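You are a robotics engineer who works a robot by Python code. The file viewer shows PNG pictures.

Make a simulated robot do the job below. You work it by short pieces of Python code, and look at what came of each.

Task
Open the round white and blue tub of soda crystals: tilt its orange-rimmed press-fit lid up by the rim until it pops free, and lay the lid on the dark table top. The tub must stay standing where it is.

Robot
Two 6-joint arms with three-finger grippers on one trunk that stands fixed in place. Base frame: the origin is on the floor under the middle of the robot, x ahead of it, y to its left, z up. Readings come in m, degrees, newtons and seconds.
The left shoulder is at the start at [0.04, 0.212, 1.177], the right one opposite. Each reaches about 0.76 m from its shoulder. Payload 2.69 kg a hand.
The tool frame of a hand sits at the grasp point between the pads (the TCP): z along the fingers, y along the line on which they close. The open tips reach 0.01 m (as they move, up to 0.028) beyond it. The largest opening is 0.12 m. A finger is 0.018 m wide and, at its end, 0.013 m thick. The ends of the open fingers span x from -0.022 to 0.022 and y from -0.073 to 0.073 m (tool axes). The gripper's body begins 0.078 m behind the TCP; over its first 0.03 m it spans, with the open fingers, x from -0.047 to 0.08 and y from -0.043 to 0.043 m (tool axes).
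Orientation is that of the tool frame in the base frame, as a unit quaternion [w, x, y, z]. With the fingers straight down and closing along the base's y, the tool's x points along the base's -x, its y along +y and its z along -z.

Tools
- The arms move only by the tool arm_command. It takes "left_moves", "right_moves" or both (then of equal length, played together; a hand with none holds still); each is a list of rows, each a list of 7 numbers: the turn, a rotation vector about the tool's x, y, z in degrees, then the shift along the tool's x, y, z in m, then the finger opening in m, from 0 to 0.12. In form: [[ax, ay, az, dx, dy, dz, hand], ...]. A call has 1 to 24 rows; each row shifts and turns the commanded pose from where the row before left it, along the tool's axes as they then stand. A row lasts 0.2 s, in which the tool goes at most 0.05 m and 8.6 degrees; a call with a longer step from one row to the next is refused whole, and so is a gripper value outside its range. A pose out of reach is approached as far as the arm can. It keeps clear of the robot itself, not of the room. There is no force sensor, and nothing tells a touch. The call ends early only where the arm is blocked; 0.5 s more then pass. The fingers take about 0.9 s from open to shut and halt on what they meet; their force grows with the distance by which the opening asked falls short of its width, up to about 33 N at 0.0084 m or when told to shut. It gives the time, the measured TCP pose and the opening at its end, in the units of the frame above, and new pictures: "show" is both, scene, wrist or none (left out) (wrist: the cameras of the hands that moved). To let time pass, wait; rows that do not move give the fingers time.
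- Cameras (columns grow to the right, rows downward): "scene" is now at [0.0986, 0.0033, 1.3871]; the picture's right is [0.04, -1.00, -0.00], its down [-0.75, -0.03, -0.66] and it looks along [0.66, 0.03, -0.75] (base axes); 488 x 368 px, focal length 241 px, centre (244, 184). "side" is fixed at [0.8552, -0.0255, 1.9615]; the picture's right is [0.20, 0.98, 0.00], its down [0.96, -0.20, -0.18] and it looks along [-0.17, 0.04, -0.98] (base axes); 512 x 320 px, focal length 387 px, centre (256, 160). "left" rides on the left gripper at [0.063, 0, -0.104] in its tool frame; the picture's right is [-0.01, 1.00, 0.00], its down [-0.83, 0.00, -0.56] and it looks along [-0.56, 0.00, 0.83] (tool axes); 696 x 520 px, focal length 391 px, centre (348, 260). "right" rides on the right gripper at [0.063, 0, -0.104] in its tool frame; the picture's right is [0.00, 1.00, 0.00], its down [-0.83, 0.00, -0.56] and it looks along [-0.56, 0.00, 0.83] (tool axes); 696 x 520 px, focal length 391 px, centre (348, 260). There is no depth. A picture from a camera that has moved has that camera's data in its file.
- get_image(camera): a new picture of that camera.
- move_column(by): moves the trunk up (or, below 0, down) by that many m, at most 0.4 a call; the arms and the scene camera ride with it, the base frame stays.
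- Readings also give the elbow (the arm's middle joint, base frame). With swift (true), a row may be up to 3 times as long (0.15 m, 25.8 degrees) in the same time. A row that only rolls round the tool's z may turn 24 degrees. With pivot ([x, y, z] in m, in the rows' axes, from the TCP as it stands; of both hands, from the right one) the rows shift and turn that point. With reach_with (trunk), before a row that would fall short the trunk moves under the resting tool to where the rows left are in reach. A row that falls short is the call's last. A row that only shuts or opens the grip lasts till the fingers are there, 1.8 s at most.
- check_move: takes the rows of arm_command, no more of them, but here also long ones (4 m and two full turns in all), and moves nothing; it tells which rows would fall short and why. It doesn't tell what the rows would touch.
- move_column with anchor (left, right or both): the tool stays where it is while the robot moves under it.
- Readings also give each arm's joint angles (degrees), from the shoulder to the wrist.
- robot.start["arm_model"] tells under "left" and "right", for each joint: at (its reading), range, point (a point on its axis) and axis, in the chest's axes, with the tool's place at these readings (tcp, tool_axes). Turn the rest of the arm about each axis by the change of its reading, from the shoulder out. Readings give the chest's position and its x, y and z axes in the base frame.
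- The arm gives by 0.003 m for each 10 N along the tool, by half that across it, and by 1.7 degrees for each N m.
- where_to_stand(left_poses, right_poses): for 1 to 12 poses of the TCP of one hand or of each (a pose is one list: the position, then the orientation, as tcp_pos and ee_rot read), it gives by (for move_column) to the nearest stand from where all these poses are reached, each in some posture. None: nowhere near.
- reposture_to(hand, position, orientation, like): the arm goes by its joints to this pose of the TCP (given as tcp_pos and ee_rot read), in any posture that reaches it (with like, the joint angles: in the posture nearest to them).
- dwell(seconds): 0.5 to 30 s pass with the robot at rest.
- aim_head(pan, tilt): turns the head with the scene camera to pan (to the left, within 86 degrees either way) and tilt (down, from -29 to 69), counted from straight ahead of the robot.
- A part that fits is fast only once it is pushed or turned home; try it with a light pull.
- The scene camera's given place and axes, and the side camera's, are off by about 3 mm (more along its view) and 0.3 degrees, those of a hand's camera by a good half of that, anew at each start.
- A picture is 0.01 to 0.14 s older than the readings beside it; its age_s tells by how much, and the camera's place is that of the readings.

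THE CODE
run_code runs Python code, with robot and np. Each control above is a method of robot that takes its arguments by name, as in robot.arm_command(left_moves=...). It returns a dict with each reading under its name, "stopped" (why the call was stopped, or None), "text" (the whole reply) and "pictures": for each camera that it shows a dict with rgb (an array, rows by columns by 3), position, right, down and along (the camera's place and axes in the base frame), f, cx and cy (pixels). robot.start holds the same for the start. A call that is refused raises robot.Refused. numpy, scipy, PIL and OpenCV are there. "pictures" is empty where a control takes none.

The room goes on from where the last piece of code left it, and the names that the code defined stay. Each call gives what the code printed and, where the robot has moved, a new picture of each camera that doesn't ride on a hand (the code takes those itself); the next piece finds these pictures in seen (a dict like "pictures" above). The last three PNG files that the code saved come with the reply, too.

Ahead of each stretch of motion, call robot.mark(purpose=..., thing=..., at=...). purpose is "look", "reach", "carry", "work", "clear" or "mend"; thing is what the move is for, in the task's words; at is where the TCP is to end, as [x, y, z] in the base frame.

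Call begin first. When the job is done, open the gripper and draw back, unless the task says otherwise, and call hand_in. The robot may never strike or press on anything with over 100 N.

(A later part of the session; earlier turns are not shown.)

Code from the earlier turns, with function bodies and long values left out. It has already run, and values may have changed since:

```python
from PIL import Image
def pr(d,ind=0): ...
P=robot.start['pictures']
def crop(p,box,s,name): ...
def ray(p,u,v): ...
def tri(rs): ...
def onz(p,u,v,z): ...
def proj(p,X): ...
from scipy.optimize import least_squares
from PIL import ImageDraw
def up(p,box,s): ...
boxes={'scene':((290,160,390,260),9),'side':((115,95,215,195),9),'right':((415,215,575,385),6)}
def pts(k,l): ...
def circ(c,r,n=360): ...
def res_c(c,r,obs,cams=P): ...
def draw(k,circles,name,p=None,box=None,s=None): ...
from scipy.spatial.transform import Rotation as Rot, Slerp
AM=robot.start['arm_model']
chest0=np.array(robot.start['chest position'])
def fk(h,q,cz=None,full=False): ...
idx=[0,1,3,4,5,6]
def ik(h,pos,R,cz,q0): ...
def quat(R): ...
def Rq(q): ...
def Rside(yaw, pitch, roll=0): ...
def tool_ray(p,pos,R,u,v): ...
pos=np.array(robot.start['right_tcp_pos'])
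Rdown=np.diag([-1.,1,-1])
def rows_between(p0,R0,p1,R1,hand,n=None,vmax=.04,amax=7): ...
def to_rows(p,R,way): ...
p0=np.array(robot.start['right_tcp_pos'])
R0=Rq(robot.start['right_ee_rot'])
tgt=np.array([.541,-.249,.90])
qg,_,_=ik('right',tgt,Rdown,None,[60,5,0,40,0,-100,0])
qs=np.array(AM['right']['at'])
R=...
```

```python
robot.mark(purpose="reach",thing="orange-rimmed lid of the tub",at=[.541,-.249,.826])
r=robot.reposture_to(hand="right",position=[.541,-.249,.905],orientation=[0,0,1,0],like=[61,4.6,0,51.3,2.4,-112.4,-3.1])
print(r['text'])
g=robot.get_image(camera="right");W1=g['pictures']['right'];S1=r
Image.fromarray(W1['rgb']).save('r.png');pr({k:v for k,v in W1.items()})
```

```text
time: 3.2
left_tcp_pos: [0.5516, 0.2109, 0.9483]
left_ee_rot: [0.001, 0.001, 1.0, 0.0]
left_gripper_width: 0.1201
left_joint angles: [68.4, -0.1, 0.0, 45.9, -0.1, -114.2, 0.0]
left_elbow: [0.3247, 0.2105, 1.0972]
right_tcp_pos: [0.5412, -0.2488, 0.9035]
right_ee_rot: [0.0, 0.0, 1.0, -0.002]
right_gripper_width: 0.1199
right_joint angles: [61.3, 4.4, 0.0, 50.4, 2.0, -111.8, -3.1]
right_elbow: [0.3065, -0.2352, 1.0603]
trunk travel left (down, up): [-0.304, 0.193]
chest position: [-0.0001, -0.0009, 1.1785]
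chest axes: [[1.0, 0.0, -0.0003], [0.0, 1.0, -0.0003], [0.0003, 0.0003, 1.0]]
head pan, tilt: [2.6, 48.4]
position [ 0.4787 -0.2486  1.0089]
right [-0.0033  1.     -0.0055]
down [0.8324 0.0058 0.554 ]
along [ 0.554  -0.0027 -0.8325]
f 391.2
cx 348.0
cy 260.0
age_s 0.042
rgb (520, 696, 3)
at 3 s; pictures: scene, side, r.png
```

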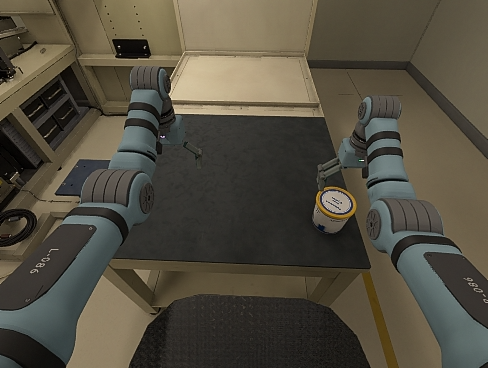

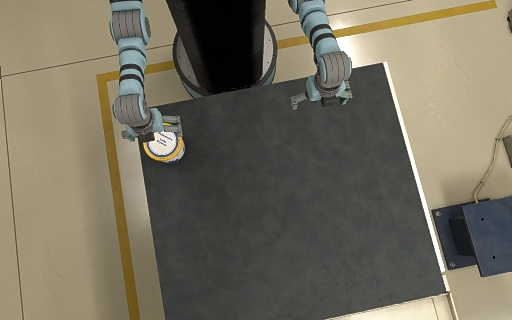

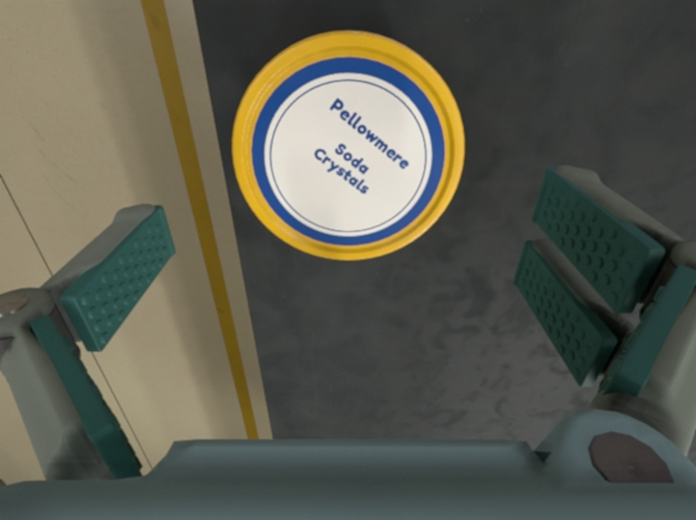

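```python
from scipy.ndimage import map_coordinates, gaussian_filter1d
def edge_ring(p,c,r0,r1,fn,sign,angs,n=120):
    # strongest edge of fn(rgb) along radial lines on the plane z=c[2]
    a=fn(p['rgb'].astype(float));out=[]
    for t in np.radians(angs):
        rr=np.linspace(r0,r1,n)
        X=np.c_[c[0]+rr*np.cos(t),c[1]+rr*np.sin(t),np.full(n,c[2])]
        q=proj(p,X)
        v=map_coordinates(a,[q[:,1]-.5,q[:,0]-.5],order=3,mode='nearest')
        d=sign*np.gradient(gaussian_filter1d(v,2));i=np.argmax(d[3:-3])+3
        out.append(q[i])
    return np.array(out)
yel=lambda a:a[...,0]-a[...,2]
cA=np.array([.541,-.249,.824])
b1=edge_ring(W1,cA,.043,.052,yel,1,np.arange(0,360,6))
o1=edge_ring(W1,cA,.054,.064,yel,-1,np.arange(0,360,6))
b0=edge_ring(P['right'],cA,.043,.052,yel,1,np.arange(190,320,5))
cams={'w1':W1,'w0':P['right'],'side':P['side'],'scene':P['scene']}
f=least_squares(lambda x:res_c(x[:3],x[3],{'w1':b1,'w0':b0},cams),[.541,-.249,.824,.047]);print('blue',f.x,f.fun.std())
for z in [.818,.821,.824,.827]:
    f1=least_squares(lambda x:res_c(np.r_[x[:2],z],x[2],{'w1':b1},cams),[.541,-.249,.047])
    f2=least_squares(lambda x:res_c(np.r_[x[:2],z],x[2],{'w1':o1},cams),[.541,-.249,.047])
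    f3=least_squares(lambda x:res_c(np.r_[x[:2],z],x[2],{'w0':b0},cams),[.541,-.249,.047])
    print(z,np.round(f1.x,4),np.round(f2.x,4),round(f2.fun.std(),5),np.round(f3.x,4))
box=(220,20,480,275);s=4
im=Image.fromarray(up(W1,box,s).astype(np.uint8));d=ImageDraw.Draw(im)
for q in np.r_[b1,o1]:
    x,y=(q-box[:2])*s;d.ellipse([x-1,y-1,x+1,y+1],fill='red')
im.save('r.png')
box,s=boxes['right'];im=Image.fromarray(up(P['right'],box,s).astype(np.uint8));d=ImageDraw.Draw(im)
for q in b0:
    x,y=(q-box[:2])*s;d.ellipse([x-1,y-1,x+1,y+1],fill='red')
im.save('r0.png')
```

```text
blue [ 0.54680535 -0.24926165  0.81933193  0.04799587] 0.0002569306947939194
0.818 [ 0.5474 -0.2493  0.0484] [ 0.5447 -0.2489  0.0598] 0.00234 [ 0.5479 -0.2481  0.0485]
0.821 [ 0.5463 -0.2493  0.0476] [ 0.5437 -0.2489  0.0588] 0.0023 [ 0.5451 -0.2497  0.048 ]
0.824 [ 0.5452 -0.2493  0.0468] [ 0.5427 -0.2489  0.0579] 0.00226 [ 0.5422 -0.2514  0.0474]
0.827 [ 0.5441 -0.2493  0.0461] [ 0.5416 -0.2489  0.057 ] 0.00223 [ 0.5394 -0.253   0.0469]
at 3 s; pictures: r.png, r0.png
```

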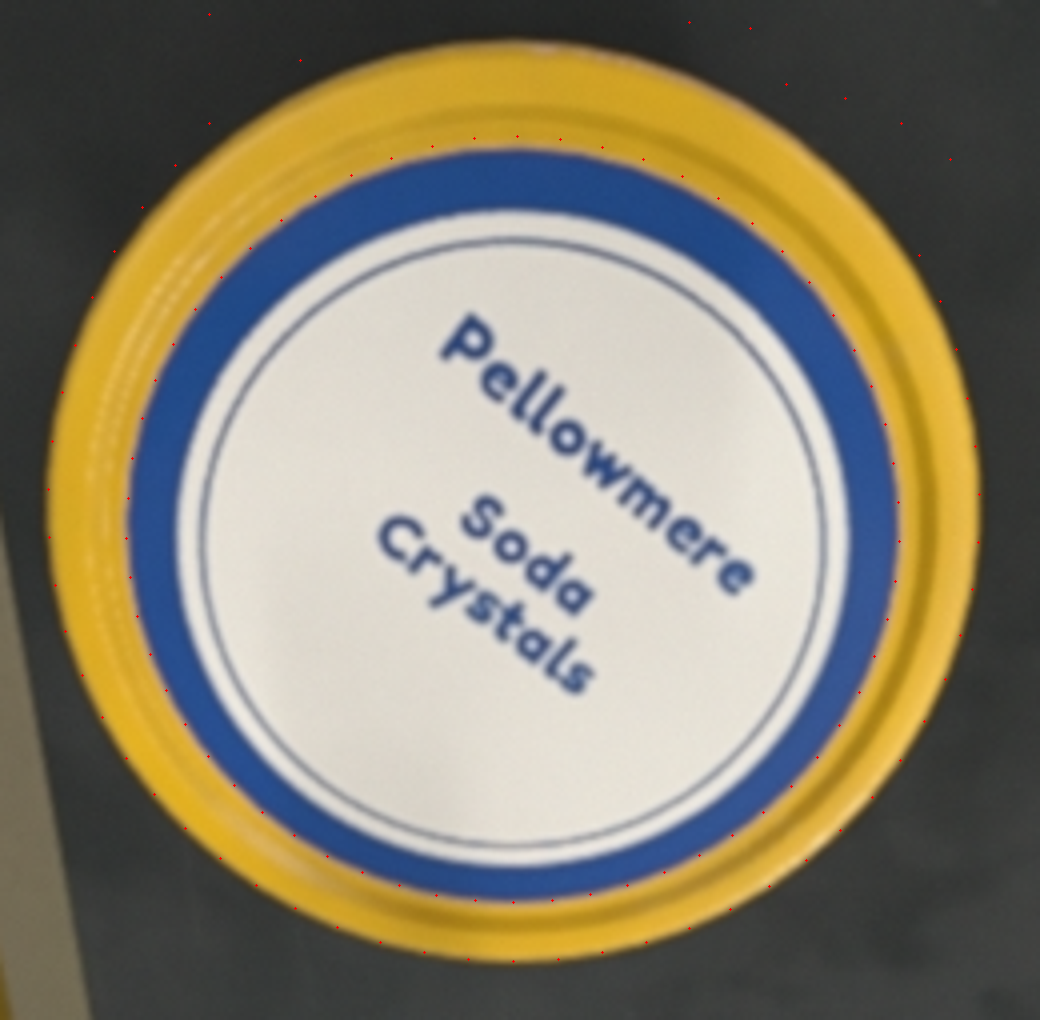

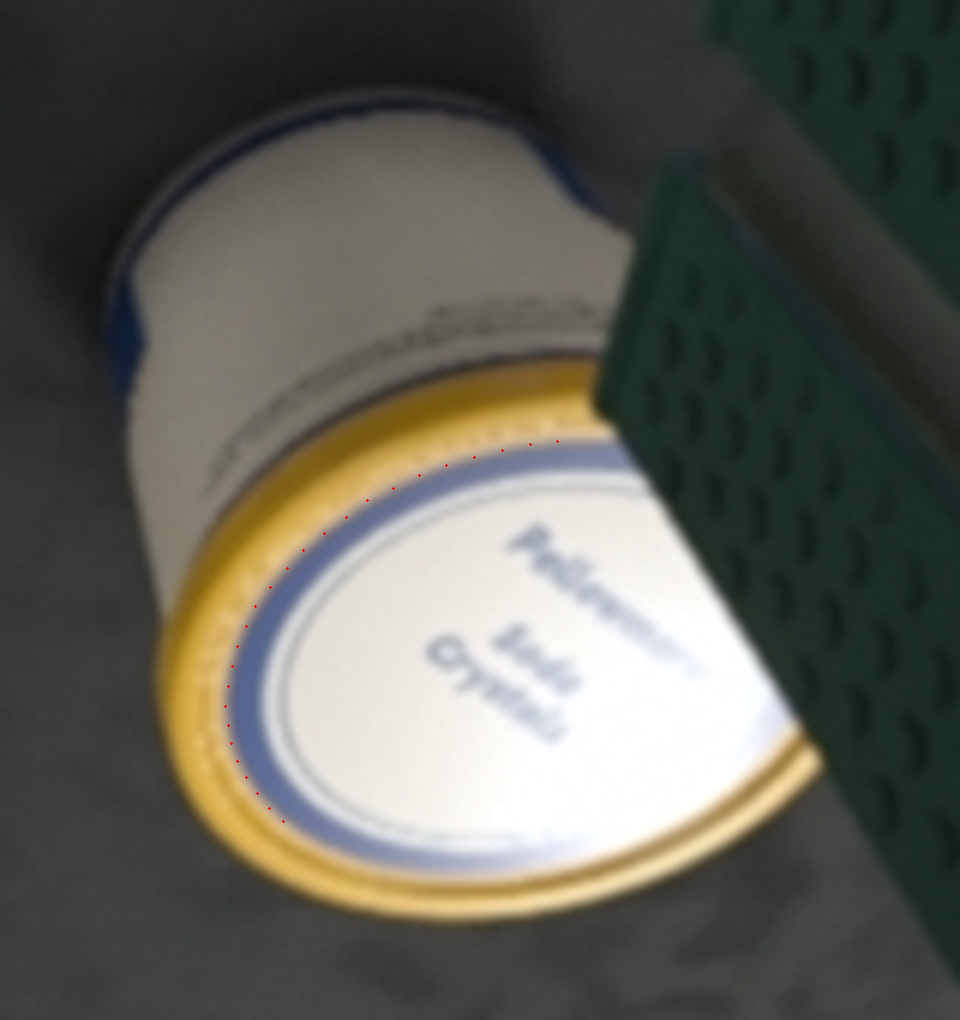

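```python
cA=np.array([.5465,-.2493,.8205])
b1=edge_ring(W1,cA,.044,.052,yel,1,np.arange(0,360,6))
o1=edge_ring(W1,cA,.054,.064,yel,-1,np.arange(0,360,6))
b0=edge_ring(P['right'],cA,.044,.052,yel,1,np.arange(170,320,5))
f=least_squares(lambda x:res_c(x[:3],x[3],{'w1':b1,'w0':b0},cams),[.541,-.249,.824,.047]);print('blue',f.x,f.fun.std())
cb=f.x[:3]
for z in [.818,.820,.822,.824]:
    f1=least_squares(lambda x:res_c(np.r_[x[:2],z],x[2],{'w1':b1},cams),[.541,-.249,.047])
    f2=least_squares(lambda x:res_c(np.r_[x[:2],z],x[2],{'w1':o1},cams),[.541,-.249,.047])
    print(z,np.round(f1.x,4),np.round(f2.x,4),round(f2.fun.std(),5))
# in the first oblique picture: own centre from the blue ring, then rim top/bottom edges
z0=cb[2]
f3=least_squares(lambda x:res_c(np.r_[x[:2],z0],f.x[3],{'w0':b0},cams),[.541,-.249]);c3=f3.x;print(c3)
top=pts('right',[(260,863),(340,900),(450,920),(560,908),(660,873),(750,823),(815,770)])
bot=pts('right',[(170,610),(210,532),(290,457),(380,402),(480,370),(570,359)])
foot=pts('right',[(104,320),(125,240),(190,160),(280,108),(390,87),(480,100)])
for r_ in [.057,.058,.059]:
    zt=least_squares(lambda x:res_c(np.r_[c3,x[0]],r_,{'w0':top},cams),[.82]);zb=least_squares(lambda x:res_c(np.r_[c3,x[0]],r_,{'w0':bot},cams),[.82])
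    print(r_,zt.x,zt.fun.std(),zb.x,zb.fun.std())
ff=least_squares(lambda x:res_c(np.r_[c3,x[0]],x[1],{'w0':foot},cams),[.72,.05]);print('foot',ff.x,ff.fun)
# wall radius from the silhouette
for (u,v) in pts('right',[(128,440),(143,540),(160,610)]):
    o,d=ray(P['right'],u,v);n=np.array([d[1],-d[0]]);n/=np.linalg.norm(n)
    t=((c3-o[:2])@d[:2])/(d[:2]@d[:2]);print('wall r',abs((c3-o[:2])@n),'z',o[2]+t*d[2])
# table edge from the two hand pictures
for z in [.71,.715,.72,.725]:
    print(z,[np.round(onz(W1,u,v,z)[:2],4) for u,v in [(193,2),(232,220),(271,437)]],[np.round(onz(P['right'],u,v,z)[:2],4) for u,v in [(397,160),(388,290),(377,437)]])
```

```text
blue [ 0.54724115 -0.24927194  0.81898678  0.04791545] 0.00029274863312121676
0.818 [ 0.5477 -0.2494  0.0482] [ 0.5479 -0.2493  0.058 ] 0.00011
0.82 [ 0.547  -0.2493  0.0477] [ 0.5472 -0.2493  0.0574] 0.00011
0.822 [ 0.5462 -0.2493  0.0472] [ 0.5465 -0.2492  0.0568] 0.00011
0.824 [ 0.5455 -0.2493  0.0467] [ 0.5458 -0.2492  0.0562] 0.00011
[ 0.5470174  -0.24909584]
0.057 [0.82058446] 0.0004899906230645215 [0.81014299] 0.00019293435541420015
0.058 [0.81969104] 0.0006249182625322656 [0.81147061] 0.00031719298773133834
0.059 [0.81879941] 0.0007881251695156095 [0.81279473] 0.0004846787879917275
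foot [0.71073582 0.04857907] [-1.69949989e-04 -2.47169680e-04 -1.07968741e-04 -1.33645901e-05
  7.84810240e-05  4.59974429e-04]
wall r 0.04945067862401039 z 0.7352532430096286
wall r 0.05219822701928419 z 0.7648576364425087
wall r 0.05285469050975257 z 0.7840289177436471
0.71 [array([ 0.4803, -0.3493]), array([ 0.6369, -0.3496]), array([ 0.958 , -0.3499])] [array([ 0.4176, -0.3503]), array([ 0.587, -0.349]), array([ 0.909 , -0.3479])]
0.715 [array([ 0.4803, -0.3476]), array([ 0.6343, -0.3479]), array([ 0.95  , -0.3482])] [array([ 0.4158, -0.351 ]), array([ 0.583 , -0.3497]), array([ 0.9009, -0.3486])]
0.72 [array([ 0.4802, -0.3459]), array([ 0.6316, -0.3462]), array([ 0.942 , -0.3466])] [array([ 0.4141, -0.3516]), array([ 0.5791, -0.3503]), array([ 0.8929, -0.3493])]
0.725 [array([ 0.4802, -0.3442]), array([ 0.629 , -0.3445]), array([ 0.9339, -0.3449])] [array([ 0.4123, -0.3523]), array([ 0.5752, -0.351 ]), array([ 0.8848, -0.35  ])]
at 3 s; pictures: none, as the robot has not moved
```

```python
cmdp=np.array([.541,-.249,.905]);cmdR=Rdown.copy()
def go(way,show="wrist",**kw):
    global cmdp,cmdR
    rows=to_rows(cmdp,cmdR,way)
    r=robot.arm_command(right_moves=rows,show=show,**kw)
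    cmdp,cmdR=np.array(way[-1][0]),way[-1][1]
    mp=np.array(r['right_tcp_pos']);mR=Rq(r['right_ee_rot'])
    print('t',r['time'],'stopped',r['stopped'],'pos',mp,'err mm',np.round((mp-cmdp)*1000,1),'rot err (base)',np.round(np.degrees(Rot.from_matrix(mR@cmdR.T).as_rotvec()),2),'w',r['right_gripper_width'],r['right_joint angles'],r['chest position'])
    return r
robot.mark(purpose="reach",thing="orange-rimmed lid of the tub",at=[.547,-.2493,.82])
t1=np.array([.547,-.2494,.840]);s0=cmdp.copy()
r=go([(s0+(t1-s0)*u,Rdown,.12) for u in [.25,.6,.87,1]])
W2=r['pictures']['right'];S2=r;Image.fromarray(W2['rgb']).save('r.png')
cams['w2']=W2
b2=edge_ring(W2,cb,.044,.052,yel,1,np.arange(0,360,6))
o2=edge_ring(W2,cb,.054,.064,yel,-1,np.r_[np.arange(-60,61,6)])
f=least_squares(lambda x:res_c(x[:3],x[3],{'w1':b1,'w2':b2},cams),[.541,-.249,.824,.047],loss='soft_l1',f_scale=.0003);print('blue',f.x,f.fun.std())
```

```text
t 4.5 stopped None pos [ 0.5451 -0.2503  0.8386] err mm [-1.9 -0.9 -1.4] rot err (base) [0.   0.23 0.11] w 0.1199 [59.6, 4.3, 0.0, 38.0, 2.1, -98.0, -3.5] [-0.0001, -0.0013, 1.1785]
blue [ 0.54737951 -0.24886918  0.81884679  0.04793526] 0.0003537376524956058
at 4 s; pictures: scene, side, r.png
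```

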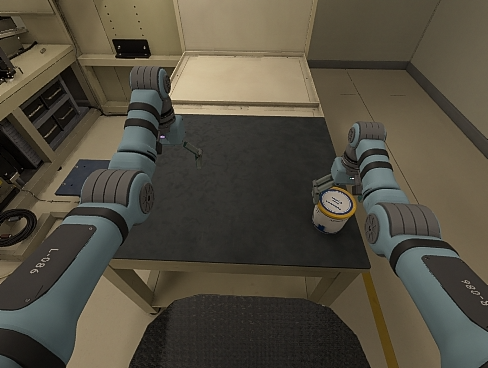

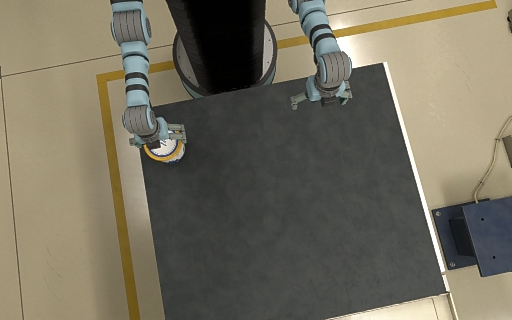

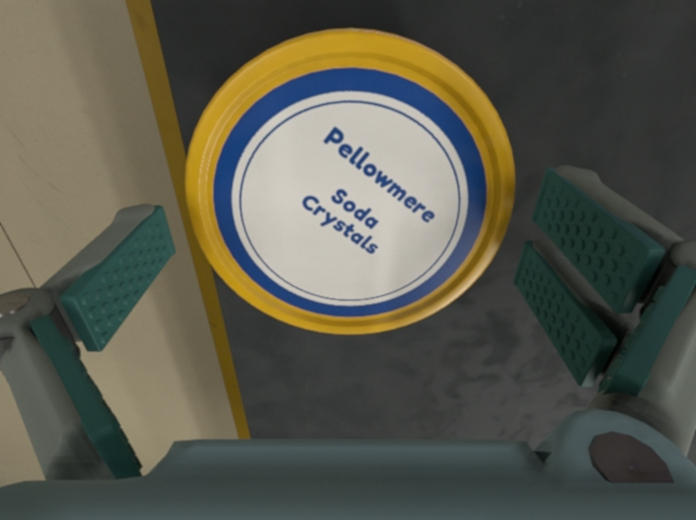

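```python
def lid_in_tool(W,S,b,rb=.04793):
    pos=np.array(S['right_tcp_pos']);R=Rq(S['right_ee_rot'])
    f=least_squares(lambda x:res_c(x[:3],rb,{'w':b},{'w':W}),cb,loss='soft_l1',f_scale=.0003)
    return f.x,R.T@(f.x-pos)
print(lid_in_tool(W1,S1,b1));print(lid_in_tool(W2,S2,b2))
o2=edge_ring(W2,cb,.054,.064,yel,-1,np.arange(0,360,6))
for z in [.817,.819,.821]:
    f2=least_squares(lambda x:res_c(np.r_[x[:2],z],x[2],{'w2':o2},cams),[.541,-.249,.057],loss='soft_l1',f_scale=.0002);print(z,f2.x)
# camera pose in the tool frame per picture
for W,S in [(P['right'],robot.start),(W1,S1),(W2,S2)]:
    pos=np.array(S['right_tcp_pos']);R=Rq(S['right_ee_rot']);print(np.round(R.T@(np.array(W['position'])-pos),4),np.round(R.T@np.array(W['along']),4),np.round(R.T@np.array(W['right']),4))
crop(W2,(40,180,220,370),5,'a.png');crop(W2,(490,150,690,400),4,'b.png')
```

```text
(array([ 0.5472946 , -0.24935353,  0.81908364]), array([-0.0060946 , -0.00021586,  0.0844179 ]))
(array([ 0.5474382 , -0.24837468,  0.8187355 ]), array([-0.00242149,  0.00192056,  0.01985498]))
0.817 [ 0.54882308 -0.24824375  0.05840659]
0.819 [ 0.54778448 -0.24826678  0.05748392]
0.821 [ 0.54674587 -0.24828981  0.05656125]
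[ 0.0636 -0.0012 -0.1048] [-0.5569  0.0044  0.8306] [ 0.0053  1.     -0.0016]
[ 0.0625 -0.0002 -0.1054] [-5.540e-01  6.000e-04  8.325e-01] [0.0033 1.     0.0015]
[ 0.0624  0.0007 -0.1048] [-0.5576  0.0041  0.8302] [ 6.e-03  1.e+00 -8.e-04]
at 4 s; pictures: a.png, b.png
```

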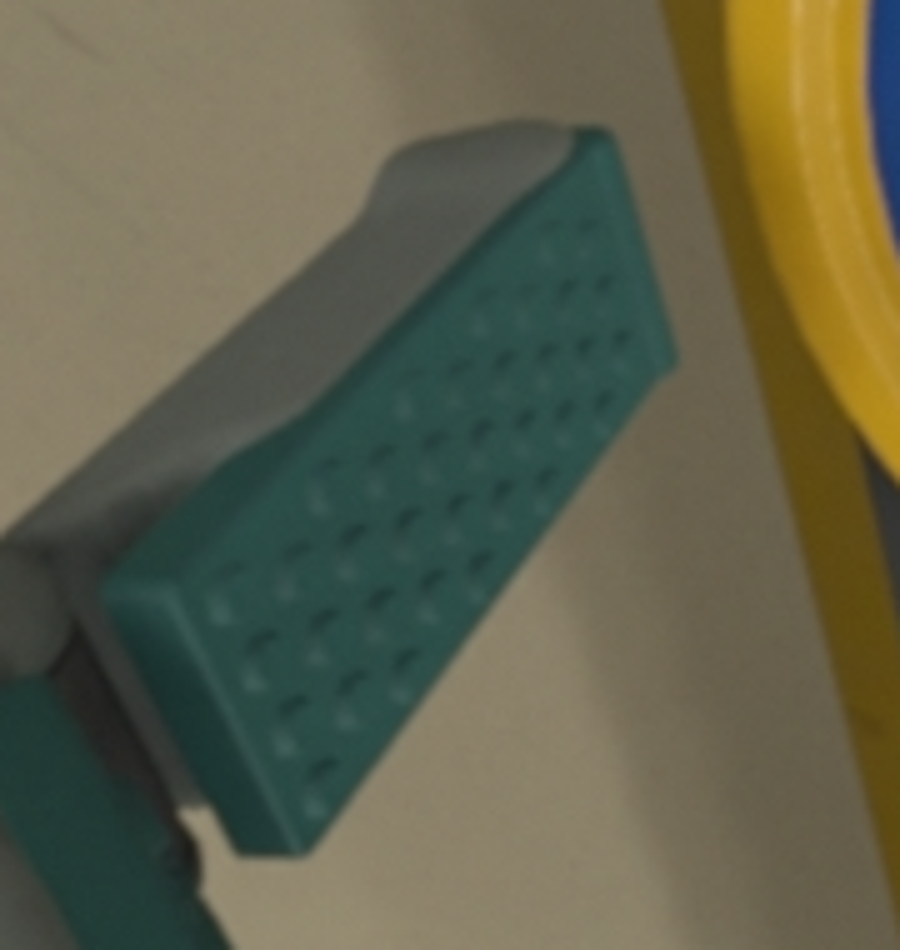

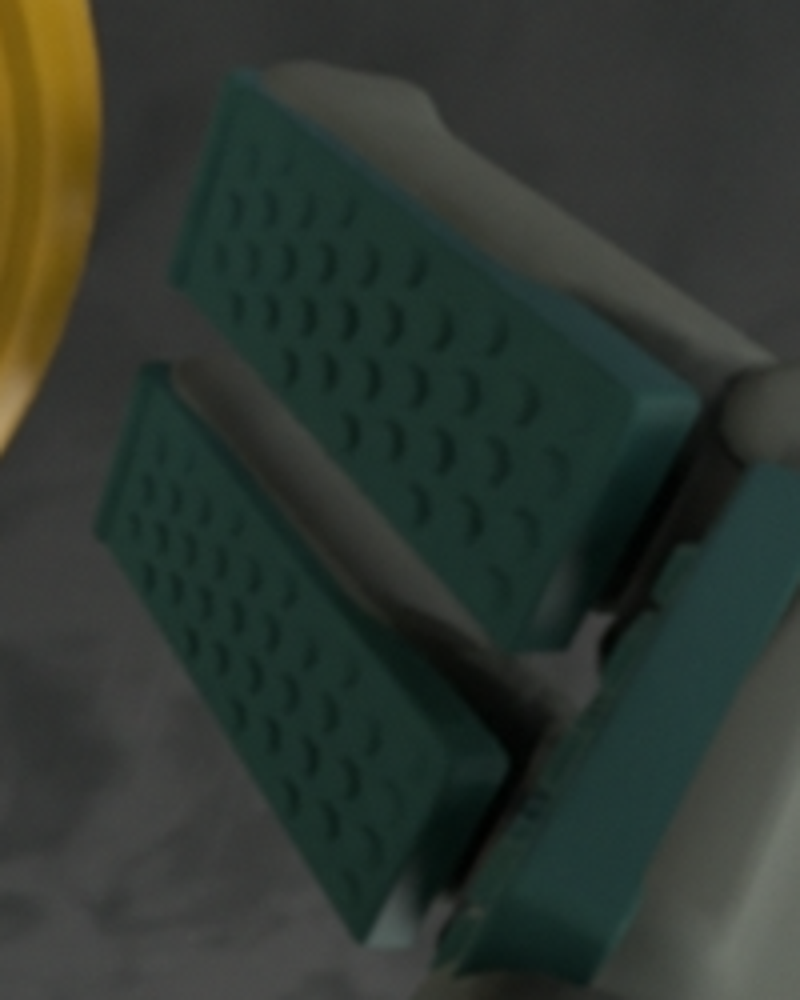

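```python
s0=cmdp.copy();t2=s0+np.array([.002,.0006,-.0195])
r=go([(s0+np.array([.0017,.0006,-.008]),Rdown,.12),(s0+np.array([.002,.0006,-.0155]),Rdown,.12),(t2,Rdown,.12)])
W3=r['pictures']['right'];S3=r;Image.fromarray(W3['rgb']).save('r.png')
b3=edge_ring(W3,cb,.044,.052,yel,1,np.arange(0,360,6));print(lid_in_tool(W3,S3,b3))
```

```text
t 5.5 stopped None pos [ 0.5491 -0.2486  0.8185] err mm [ 0.1  0.2 -2. ] rot err (base) [0.   0.11 0.11] w 0.1199 [61.5, 3.9, 0.0, 29.5, 1.8, -91.2, -3.6] [-0.0001, -0.0014, 1.1785]
(array([ 0.54720026, -0.24857988,  0.8169861 ]), array([1.89666308e-03, 2.39137043e-05, 1.51769852e-03]))
at 5 s; pictures: scene, side, r.png
```

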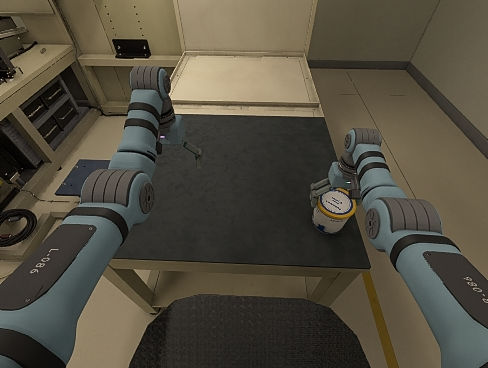

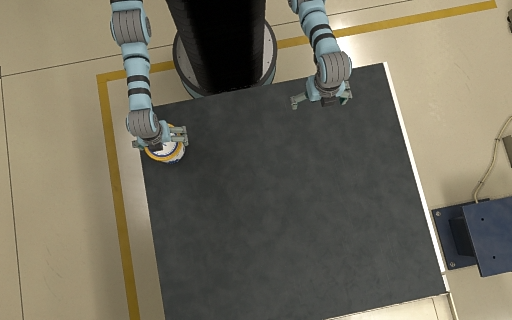

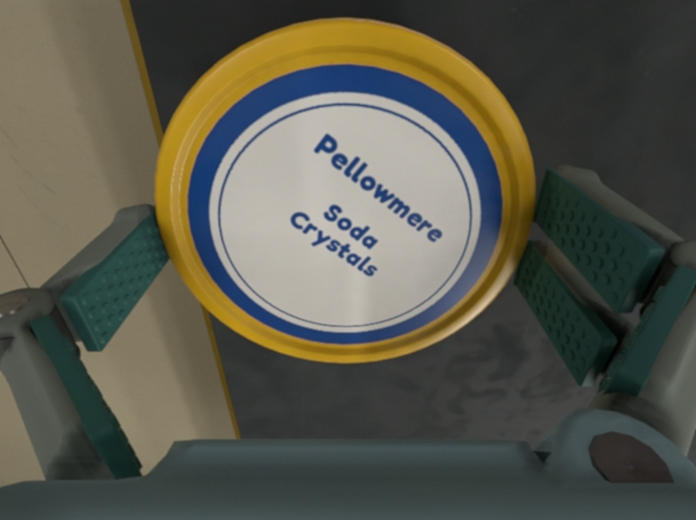

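```python
r=go([(cmdp.copy(),Rdown,.10)])
W4=r['pictures']['right'];S4=r;Image.fromarray(W4['rgb']).save('r.png')
b4=edge_ring(W4,cb,.044,.052,yel,1,np.arange(0,360,6));print(lid_in_tool(W4,S4,b4))
sc4=robot.get_image(camera='scene')['pictures']['scene'];sd4=robot.get_image(camera='side')['pictures']['side']
crop(sc4,(290,160,390,260),9,'a.png')
```

```text
t 6.2 stopped None pos [ 0.5485 -0.248   0.8205] err mm [-0.5  0.8  0. ] rot err (base) [0.   0.11 0.11] w 0.1169 [61.8, 4.0, 0.0, 29.1, 1.8, -91.0, -3.6] [0.0009, -0.0002, 1.1793]
(array([ 0.54671087, -0.24808874,  0.8173409 ]), array([ 1.78298448e-03, -8.51707880e-05,  3.16267351e-03]))
at 6 s; pictures: scene, side, r.png, a.png
```

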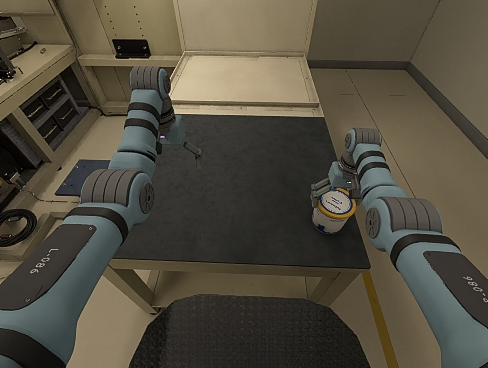

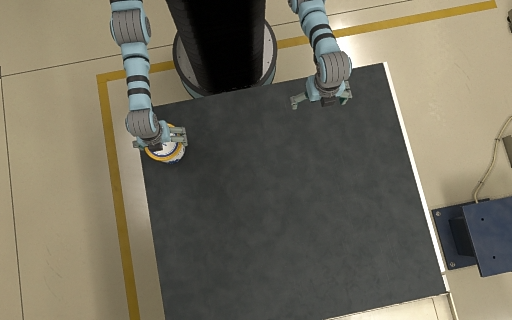

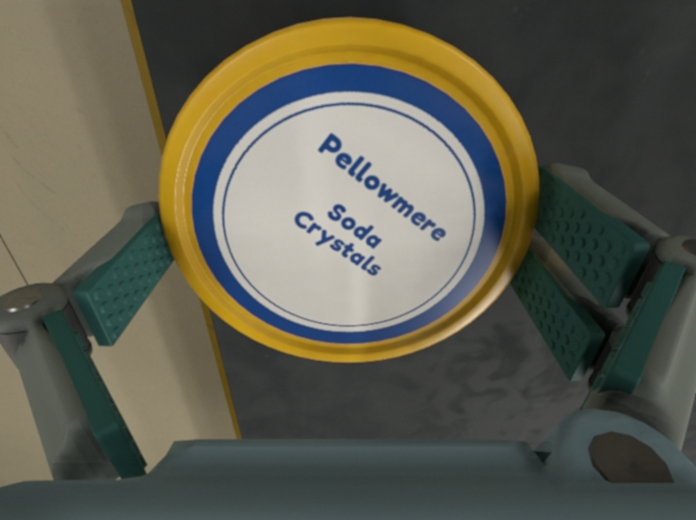

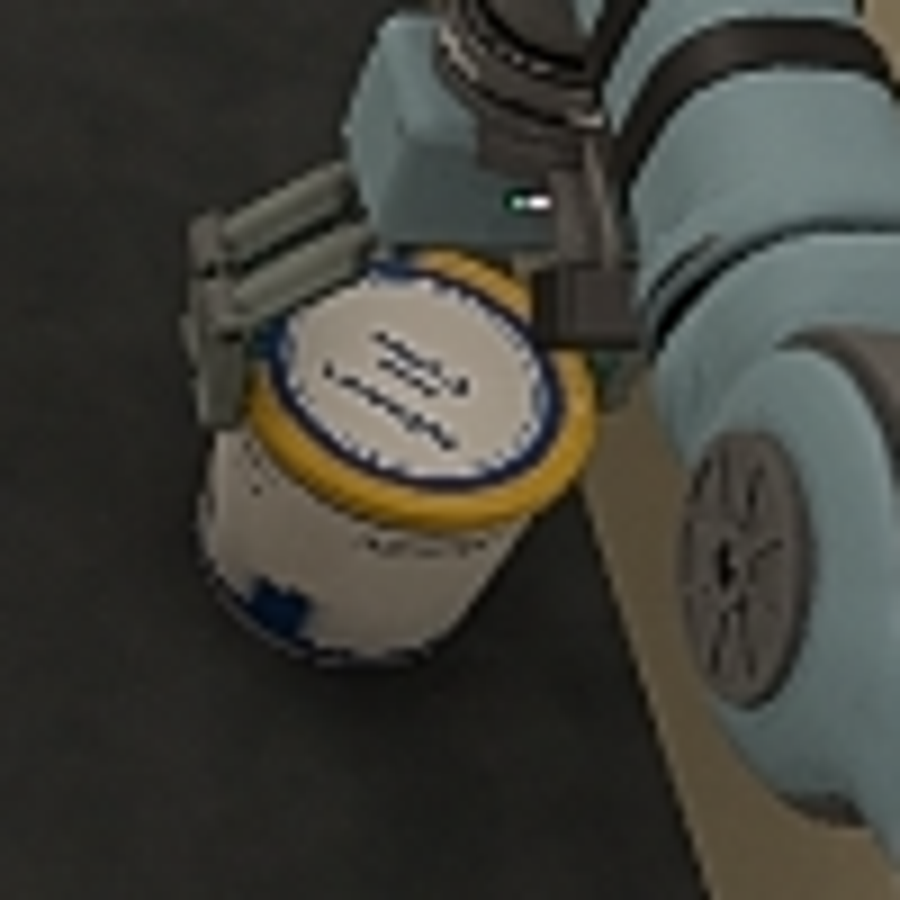

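```python
gp=cmdp.copy();piv=gp+np.array([0,.056,-.007])
def tilt_pose(deg,down):
    Rx=Rot.from_euler('x',-deg,degrees=True).as_matrix()
    return (piv+Rx@(gp-piv)+np.array([0,0,-down]),Rx@Rdown,.10)
way=[tilt_pose(d,dn) for d,dn in [(1,.001),(2.5,.002),(4,.0025),(5.5,.0025),(7,.0025),(8,.0025)]]
print(robot.check_move(right_moves=to_rows(cmdp,cmdR,way))['text'])
robot.mark(purpose="work",thing="orange-rimmed lid: tilt it up by the rim",at=[float(v) for v in way[-1][0]])
r=go(way)
W5=r['pictures']['right'];S5=r;Image.fromarray(W5['rgb']).save('r.png')
sc5=robot.get_image(camera='scene')['pictures']['scene'];sd5=robot.get_image(camera='side')['pictures']['side']
crop(sc5,(290,160,390,260),9,'a.png');crop(sd5,(115,95,215,195),9,'b.png')
```

```text
every row is in reach
t 7.8 stopped None pos [ 0.549  -0.2466  0.8255] err mm [ 0.   0.7 -0.2] rot err (base) [0.2  0.12 0.11] w 0.1169 [60.9, 0.6, 0.0, 31.9, -7.5, -92.7, -1.0] [0.0003, -0.0009, 1.179]
at 8 s; pictures: scene, side, r.png, a.png, b.png
```

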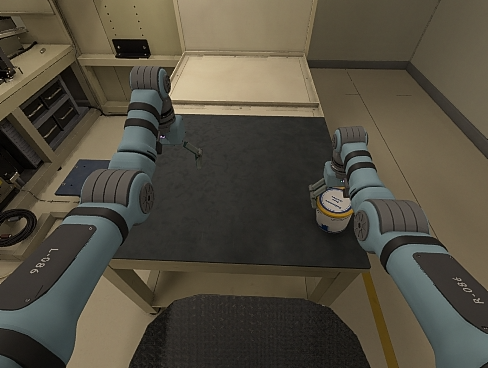

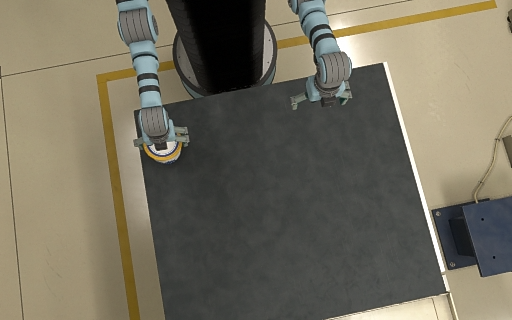

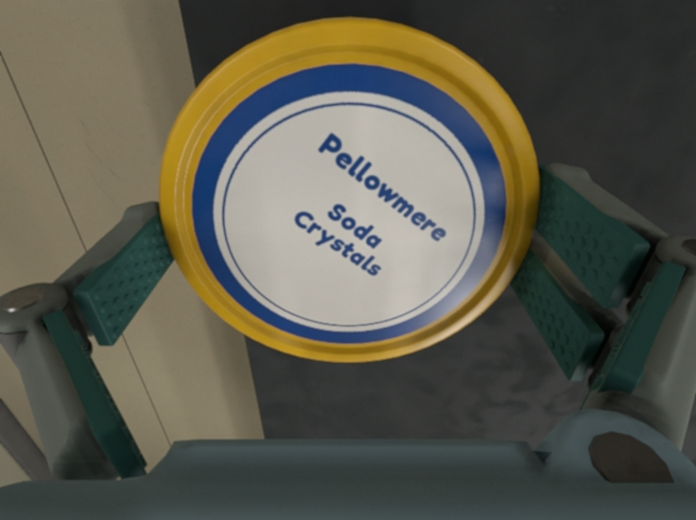

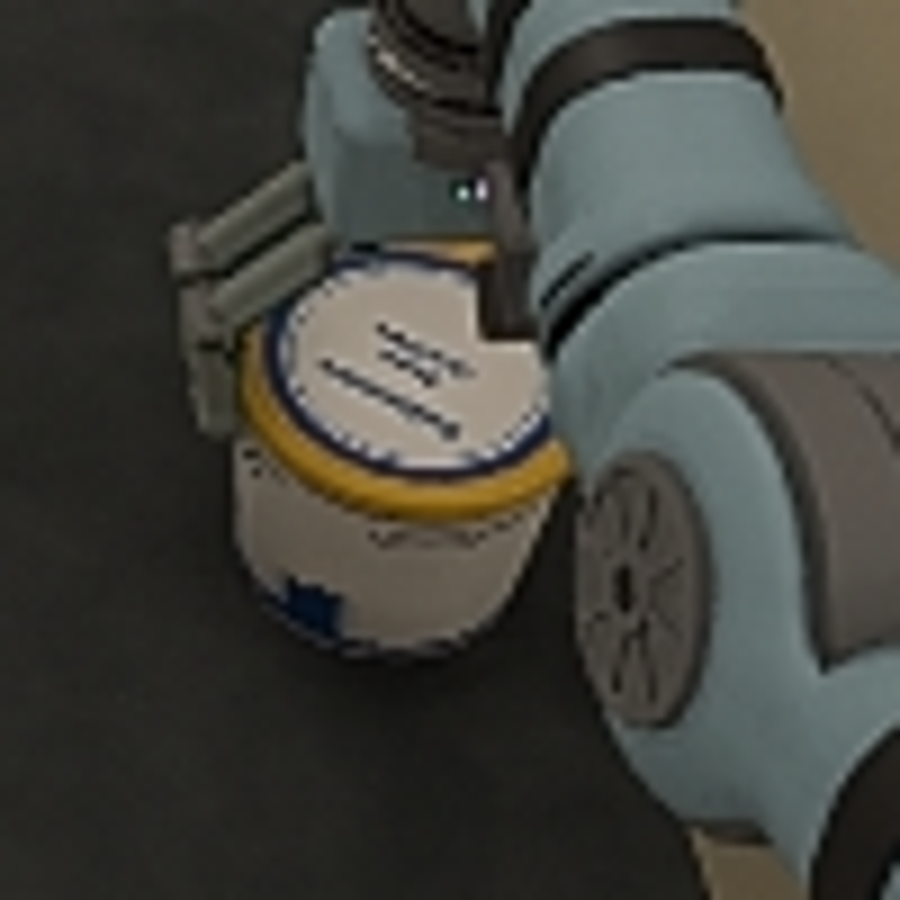

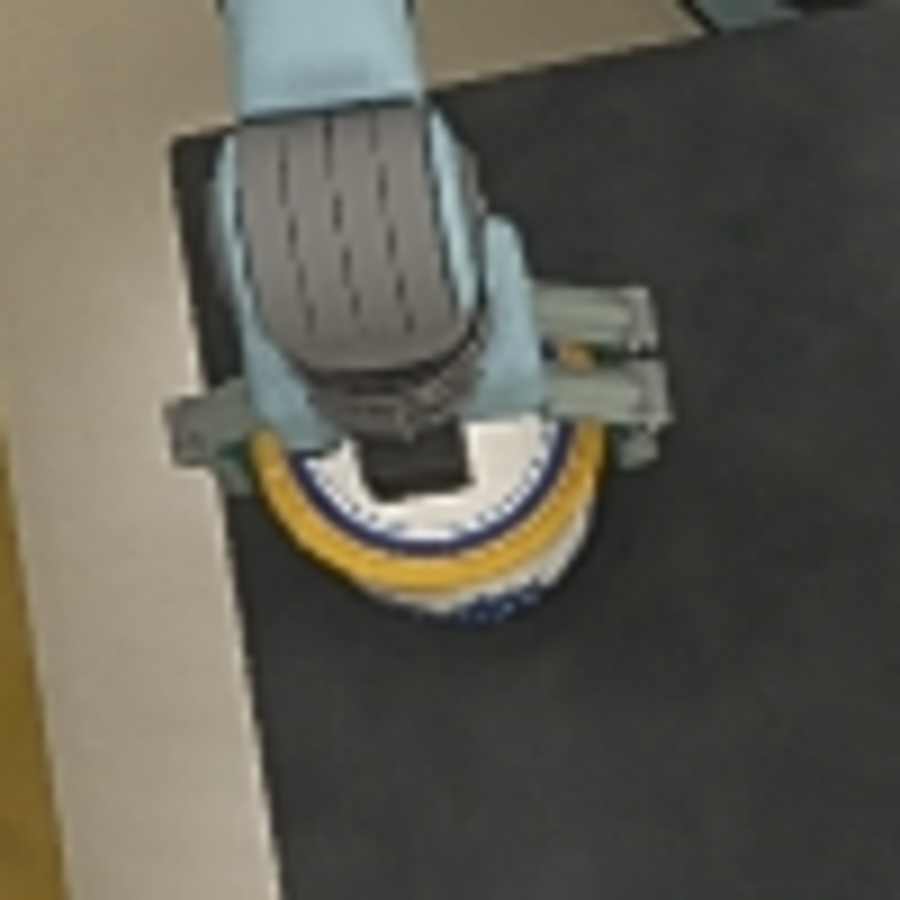

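```python
robot.mark(purpose="mend",thing="tub: stand it upright in its place and brace it on the table",at=[float(v) for v in gp+[0,0,-.007]])
way=[tilt_pose(d,dn) for d,dn in [(6.5,.002),(4,.001),(1.5,.0),(0,0),(0,.0035),(0,.007)]]
r=go(way)
def snap(r,tag):
    W=r['pictures']['right'];Image.fromarray(W['rgb']).save('r.png')
    sc=robot.get_image(camera='scene')['pictures']['scene'];sd=robot.get_image(camera='side')['pictures']['side']
    crop(sc,(290,160,390,260),9,'a.png');crop(sd,(115,95,215,195),9,'b.png')
    shots[tag]=(r,W,sc,sd)
shots={}
snap(r,6)
b=edge_ring(shots[6][1],cb,.044,.052,yel,1,np.arange(0,360,6));print(lid_in_tool(shots[6][1],r,b))
```

```text
t 9.3 stopped None pos [ 0.5491 -0.2496  0.8207] err mm [ 0.1 -0.8  7.2] rot err (base) [0.11 0.   0.23] w 0.1169 [62.7, 4.2, 0.0, 26.7, 2.0, -89.7, -4.0] [-0.0016, 0.0013, 1.1781]
(array([ 0.5472363 , -0.25093335,  0.81736329]), array([ 0.00186903, -0.00133255,  0.00333405]))
at 9 s; pictures: scene, side, r.png, a.png, b.png
```

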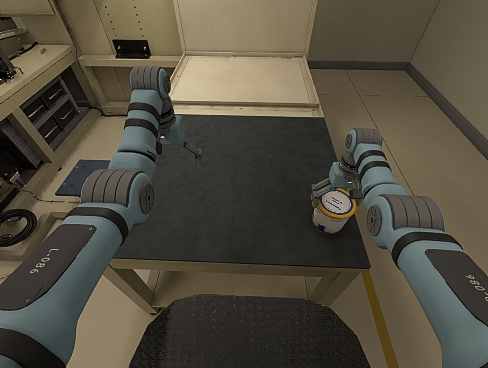

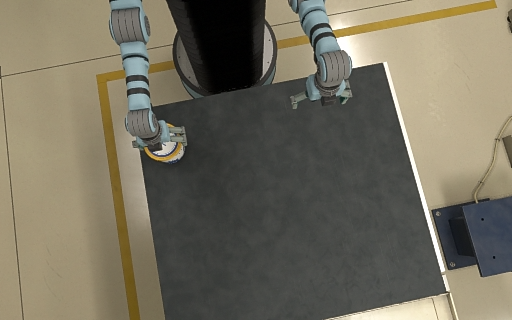

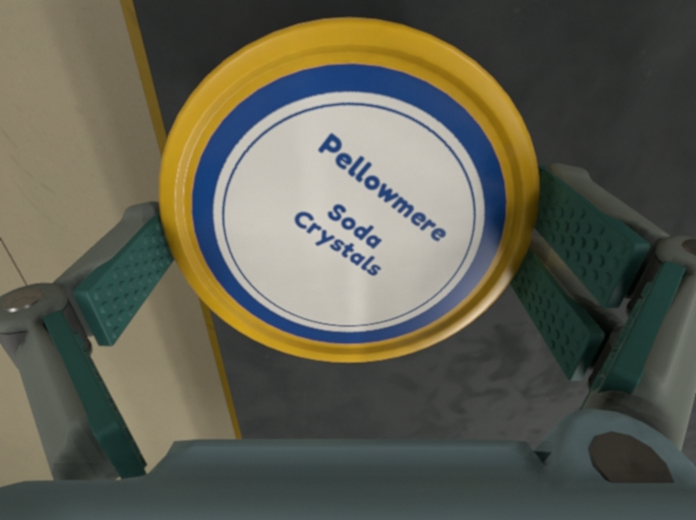

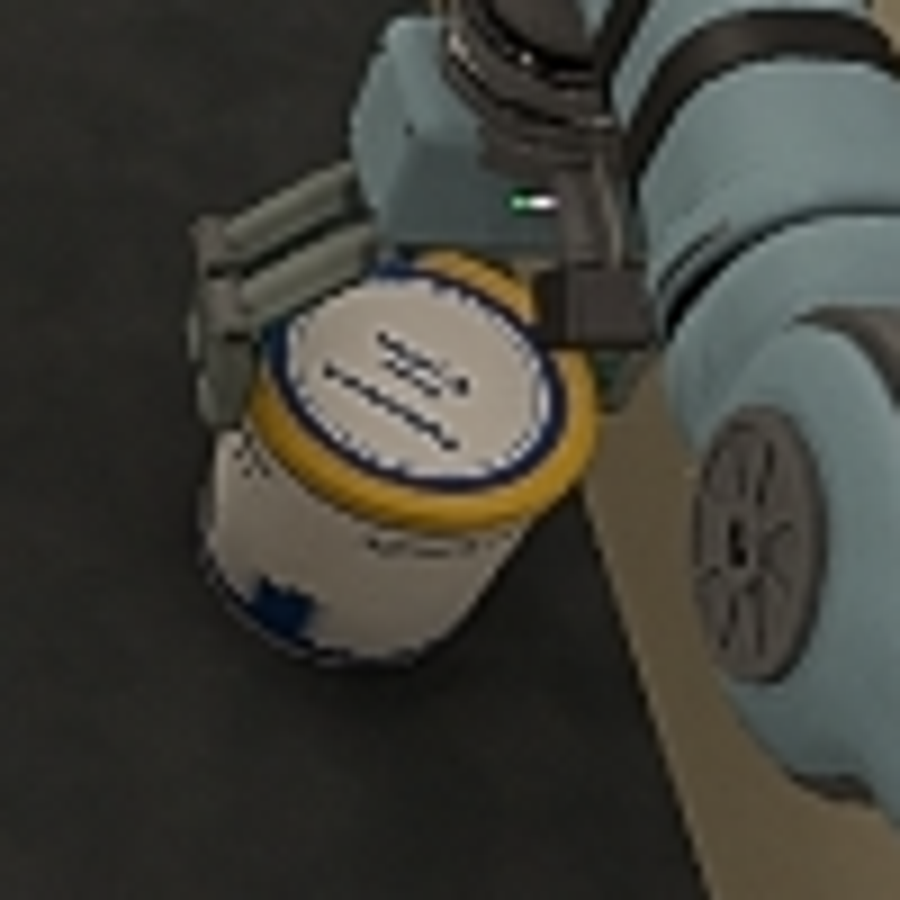

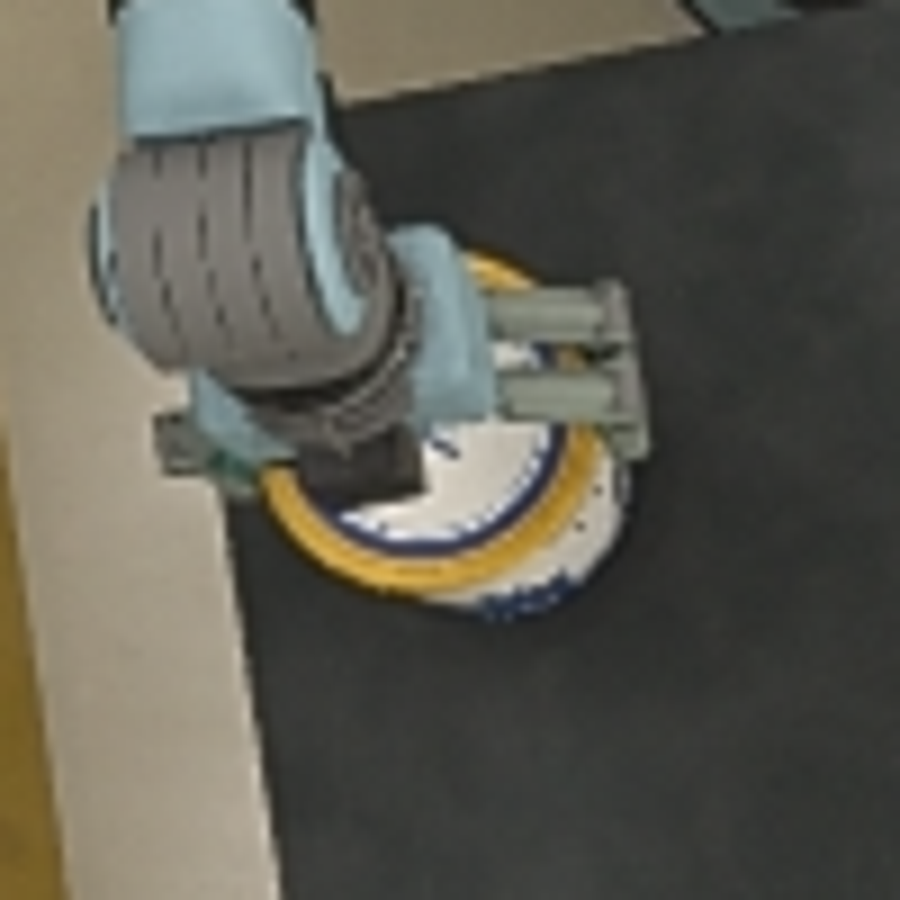

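```python
def tilt_c(deg,down,dy=0):
    # deg>0 lifts the +y edge; turn about the lid's middle
    Rx=Rot.from_euler('x',deg,degrees=True).as_matrix();pc=gp+np.array([0,0,-.006])
    return (pc+Rx@(gp-pc)+np.array([0,dy,-down]),Rx@Rdown,.10)
for sg in (1,-1):
    way=[tilt_c(sg*d,.007) for d in (2,4,6,8,10,12,15)]
    print(sg,robot.check_move(right_moves=to_rows(cmdp,cmdR,way))['text'])
    for w in way[1::2]: 
        q,e,ea=ik('right',w[0],w[1],None,[60,5,0,40,0,-100,0]);print(np.round(q,1),round(e,4))
```

```text
1 right hand would fall short: row 7 (row 7: the arm is stretched; short by 0.002 m and 3.0 degrees; the last pose is in reach with the trunk moved by -0.05 m; with reach_with the robot looks for a place from which the rows are in reach)
[ 62.1   5.9   0.   26.7   6.7 -89.3  -5.3] 0.0
[ 64.    7.5   0.   22.2  11.3 -87.3  -7.4] 0.0
[ 68.2   9.1   0.   12.   15.4 -82.5 -10.8] 0.0004
-1 every row is in reach
[ 60.7   2.4   0.   30.   -2.8 -90.6  -2.1] 0.0
[ 60.5   0.6   0.   30.   -7.7 -90.4  -0.6] 0.0
[ 60.8  -1.1   0.   28.8 -12.5 -89.8   1. ] 0.0
at 9 s; pictures: scene, side
```

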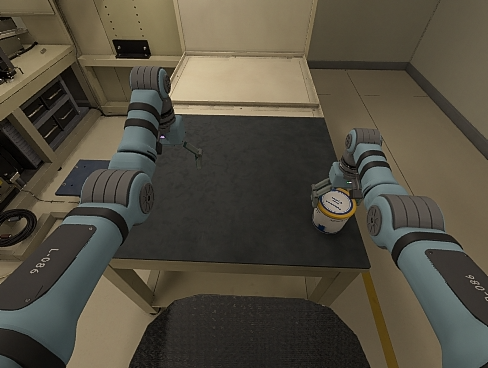

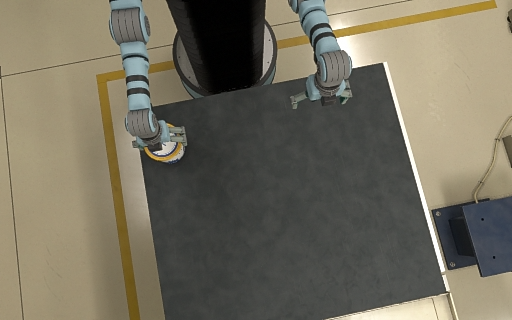

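```python
way=[tilt_c(d,.007) for d in (1.5,3,4.5,6,7)]
robot.mark(purpose="work",thing="orange-rimmed lid: tilt it up by the rim until it pops",at=[float(v) for v in way[-1][0]])
r=go(way);snap(r,7)
```

```text
t 10.7 stopped None pos [ 0.5511 -0.2516  0.8165] err mm [ 2.1 -2.1  3. ] rot err (base) [-1.27 -0.21 -0.24] w 0.1169 [64.8, 6.6, 0.0, 21.2, 8.5, -86.6, -6.4] [-0.0014, -0.0002, 1.1792]
at 11 s; pictures: scene, side, r.png, a.png, b.png
```

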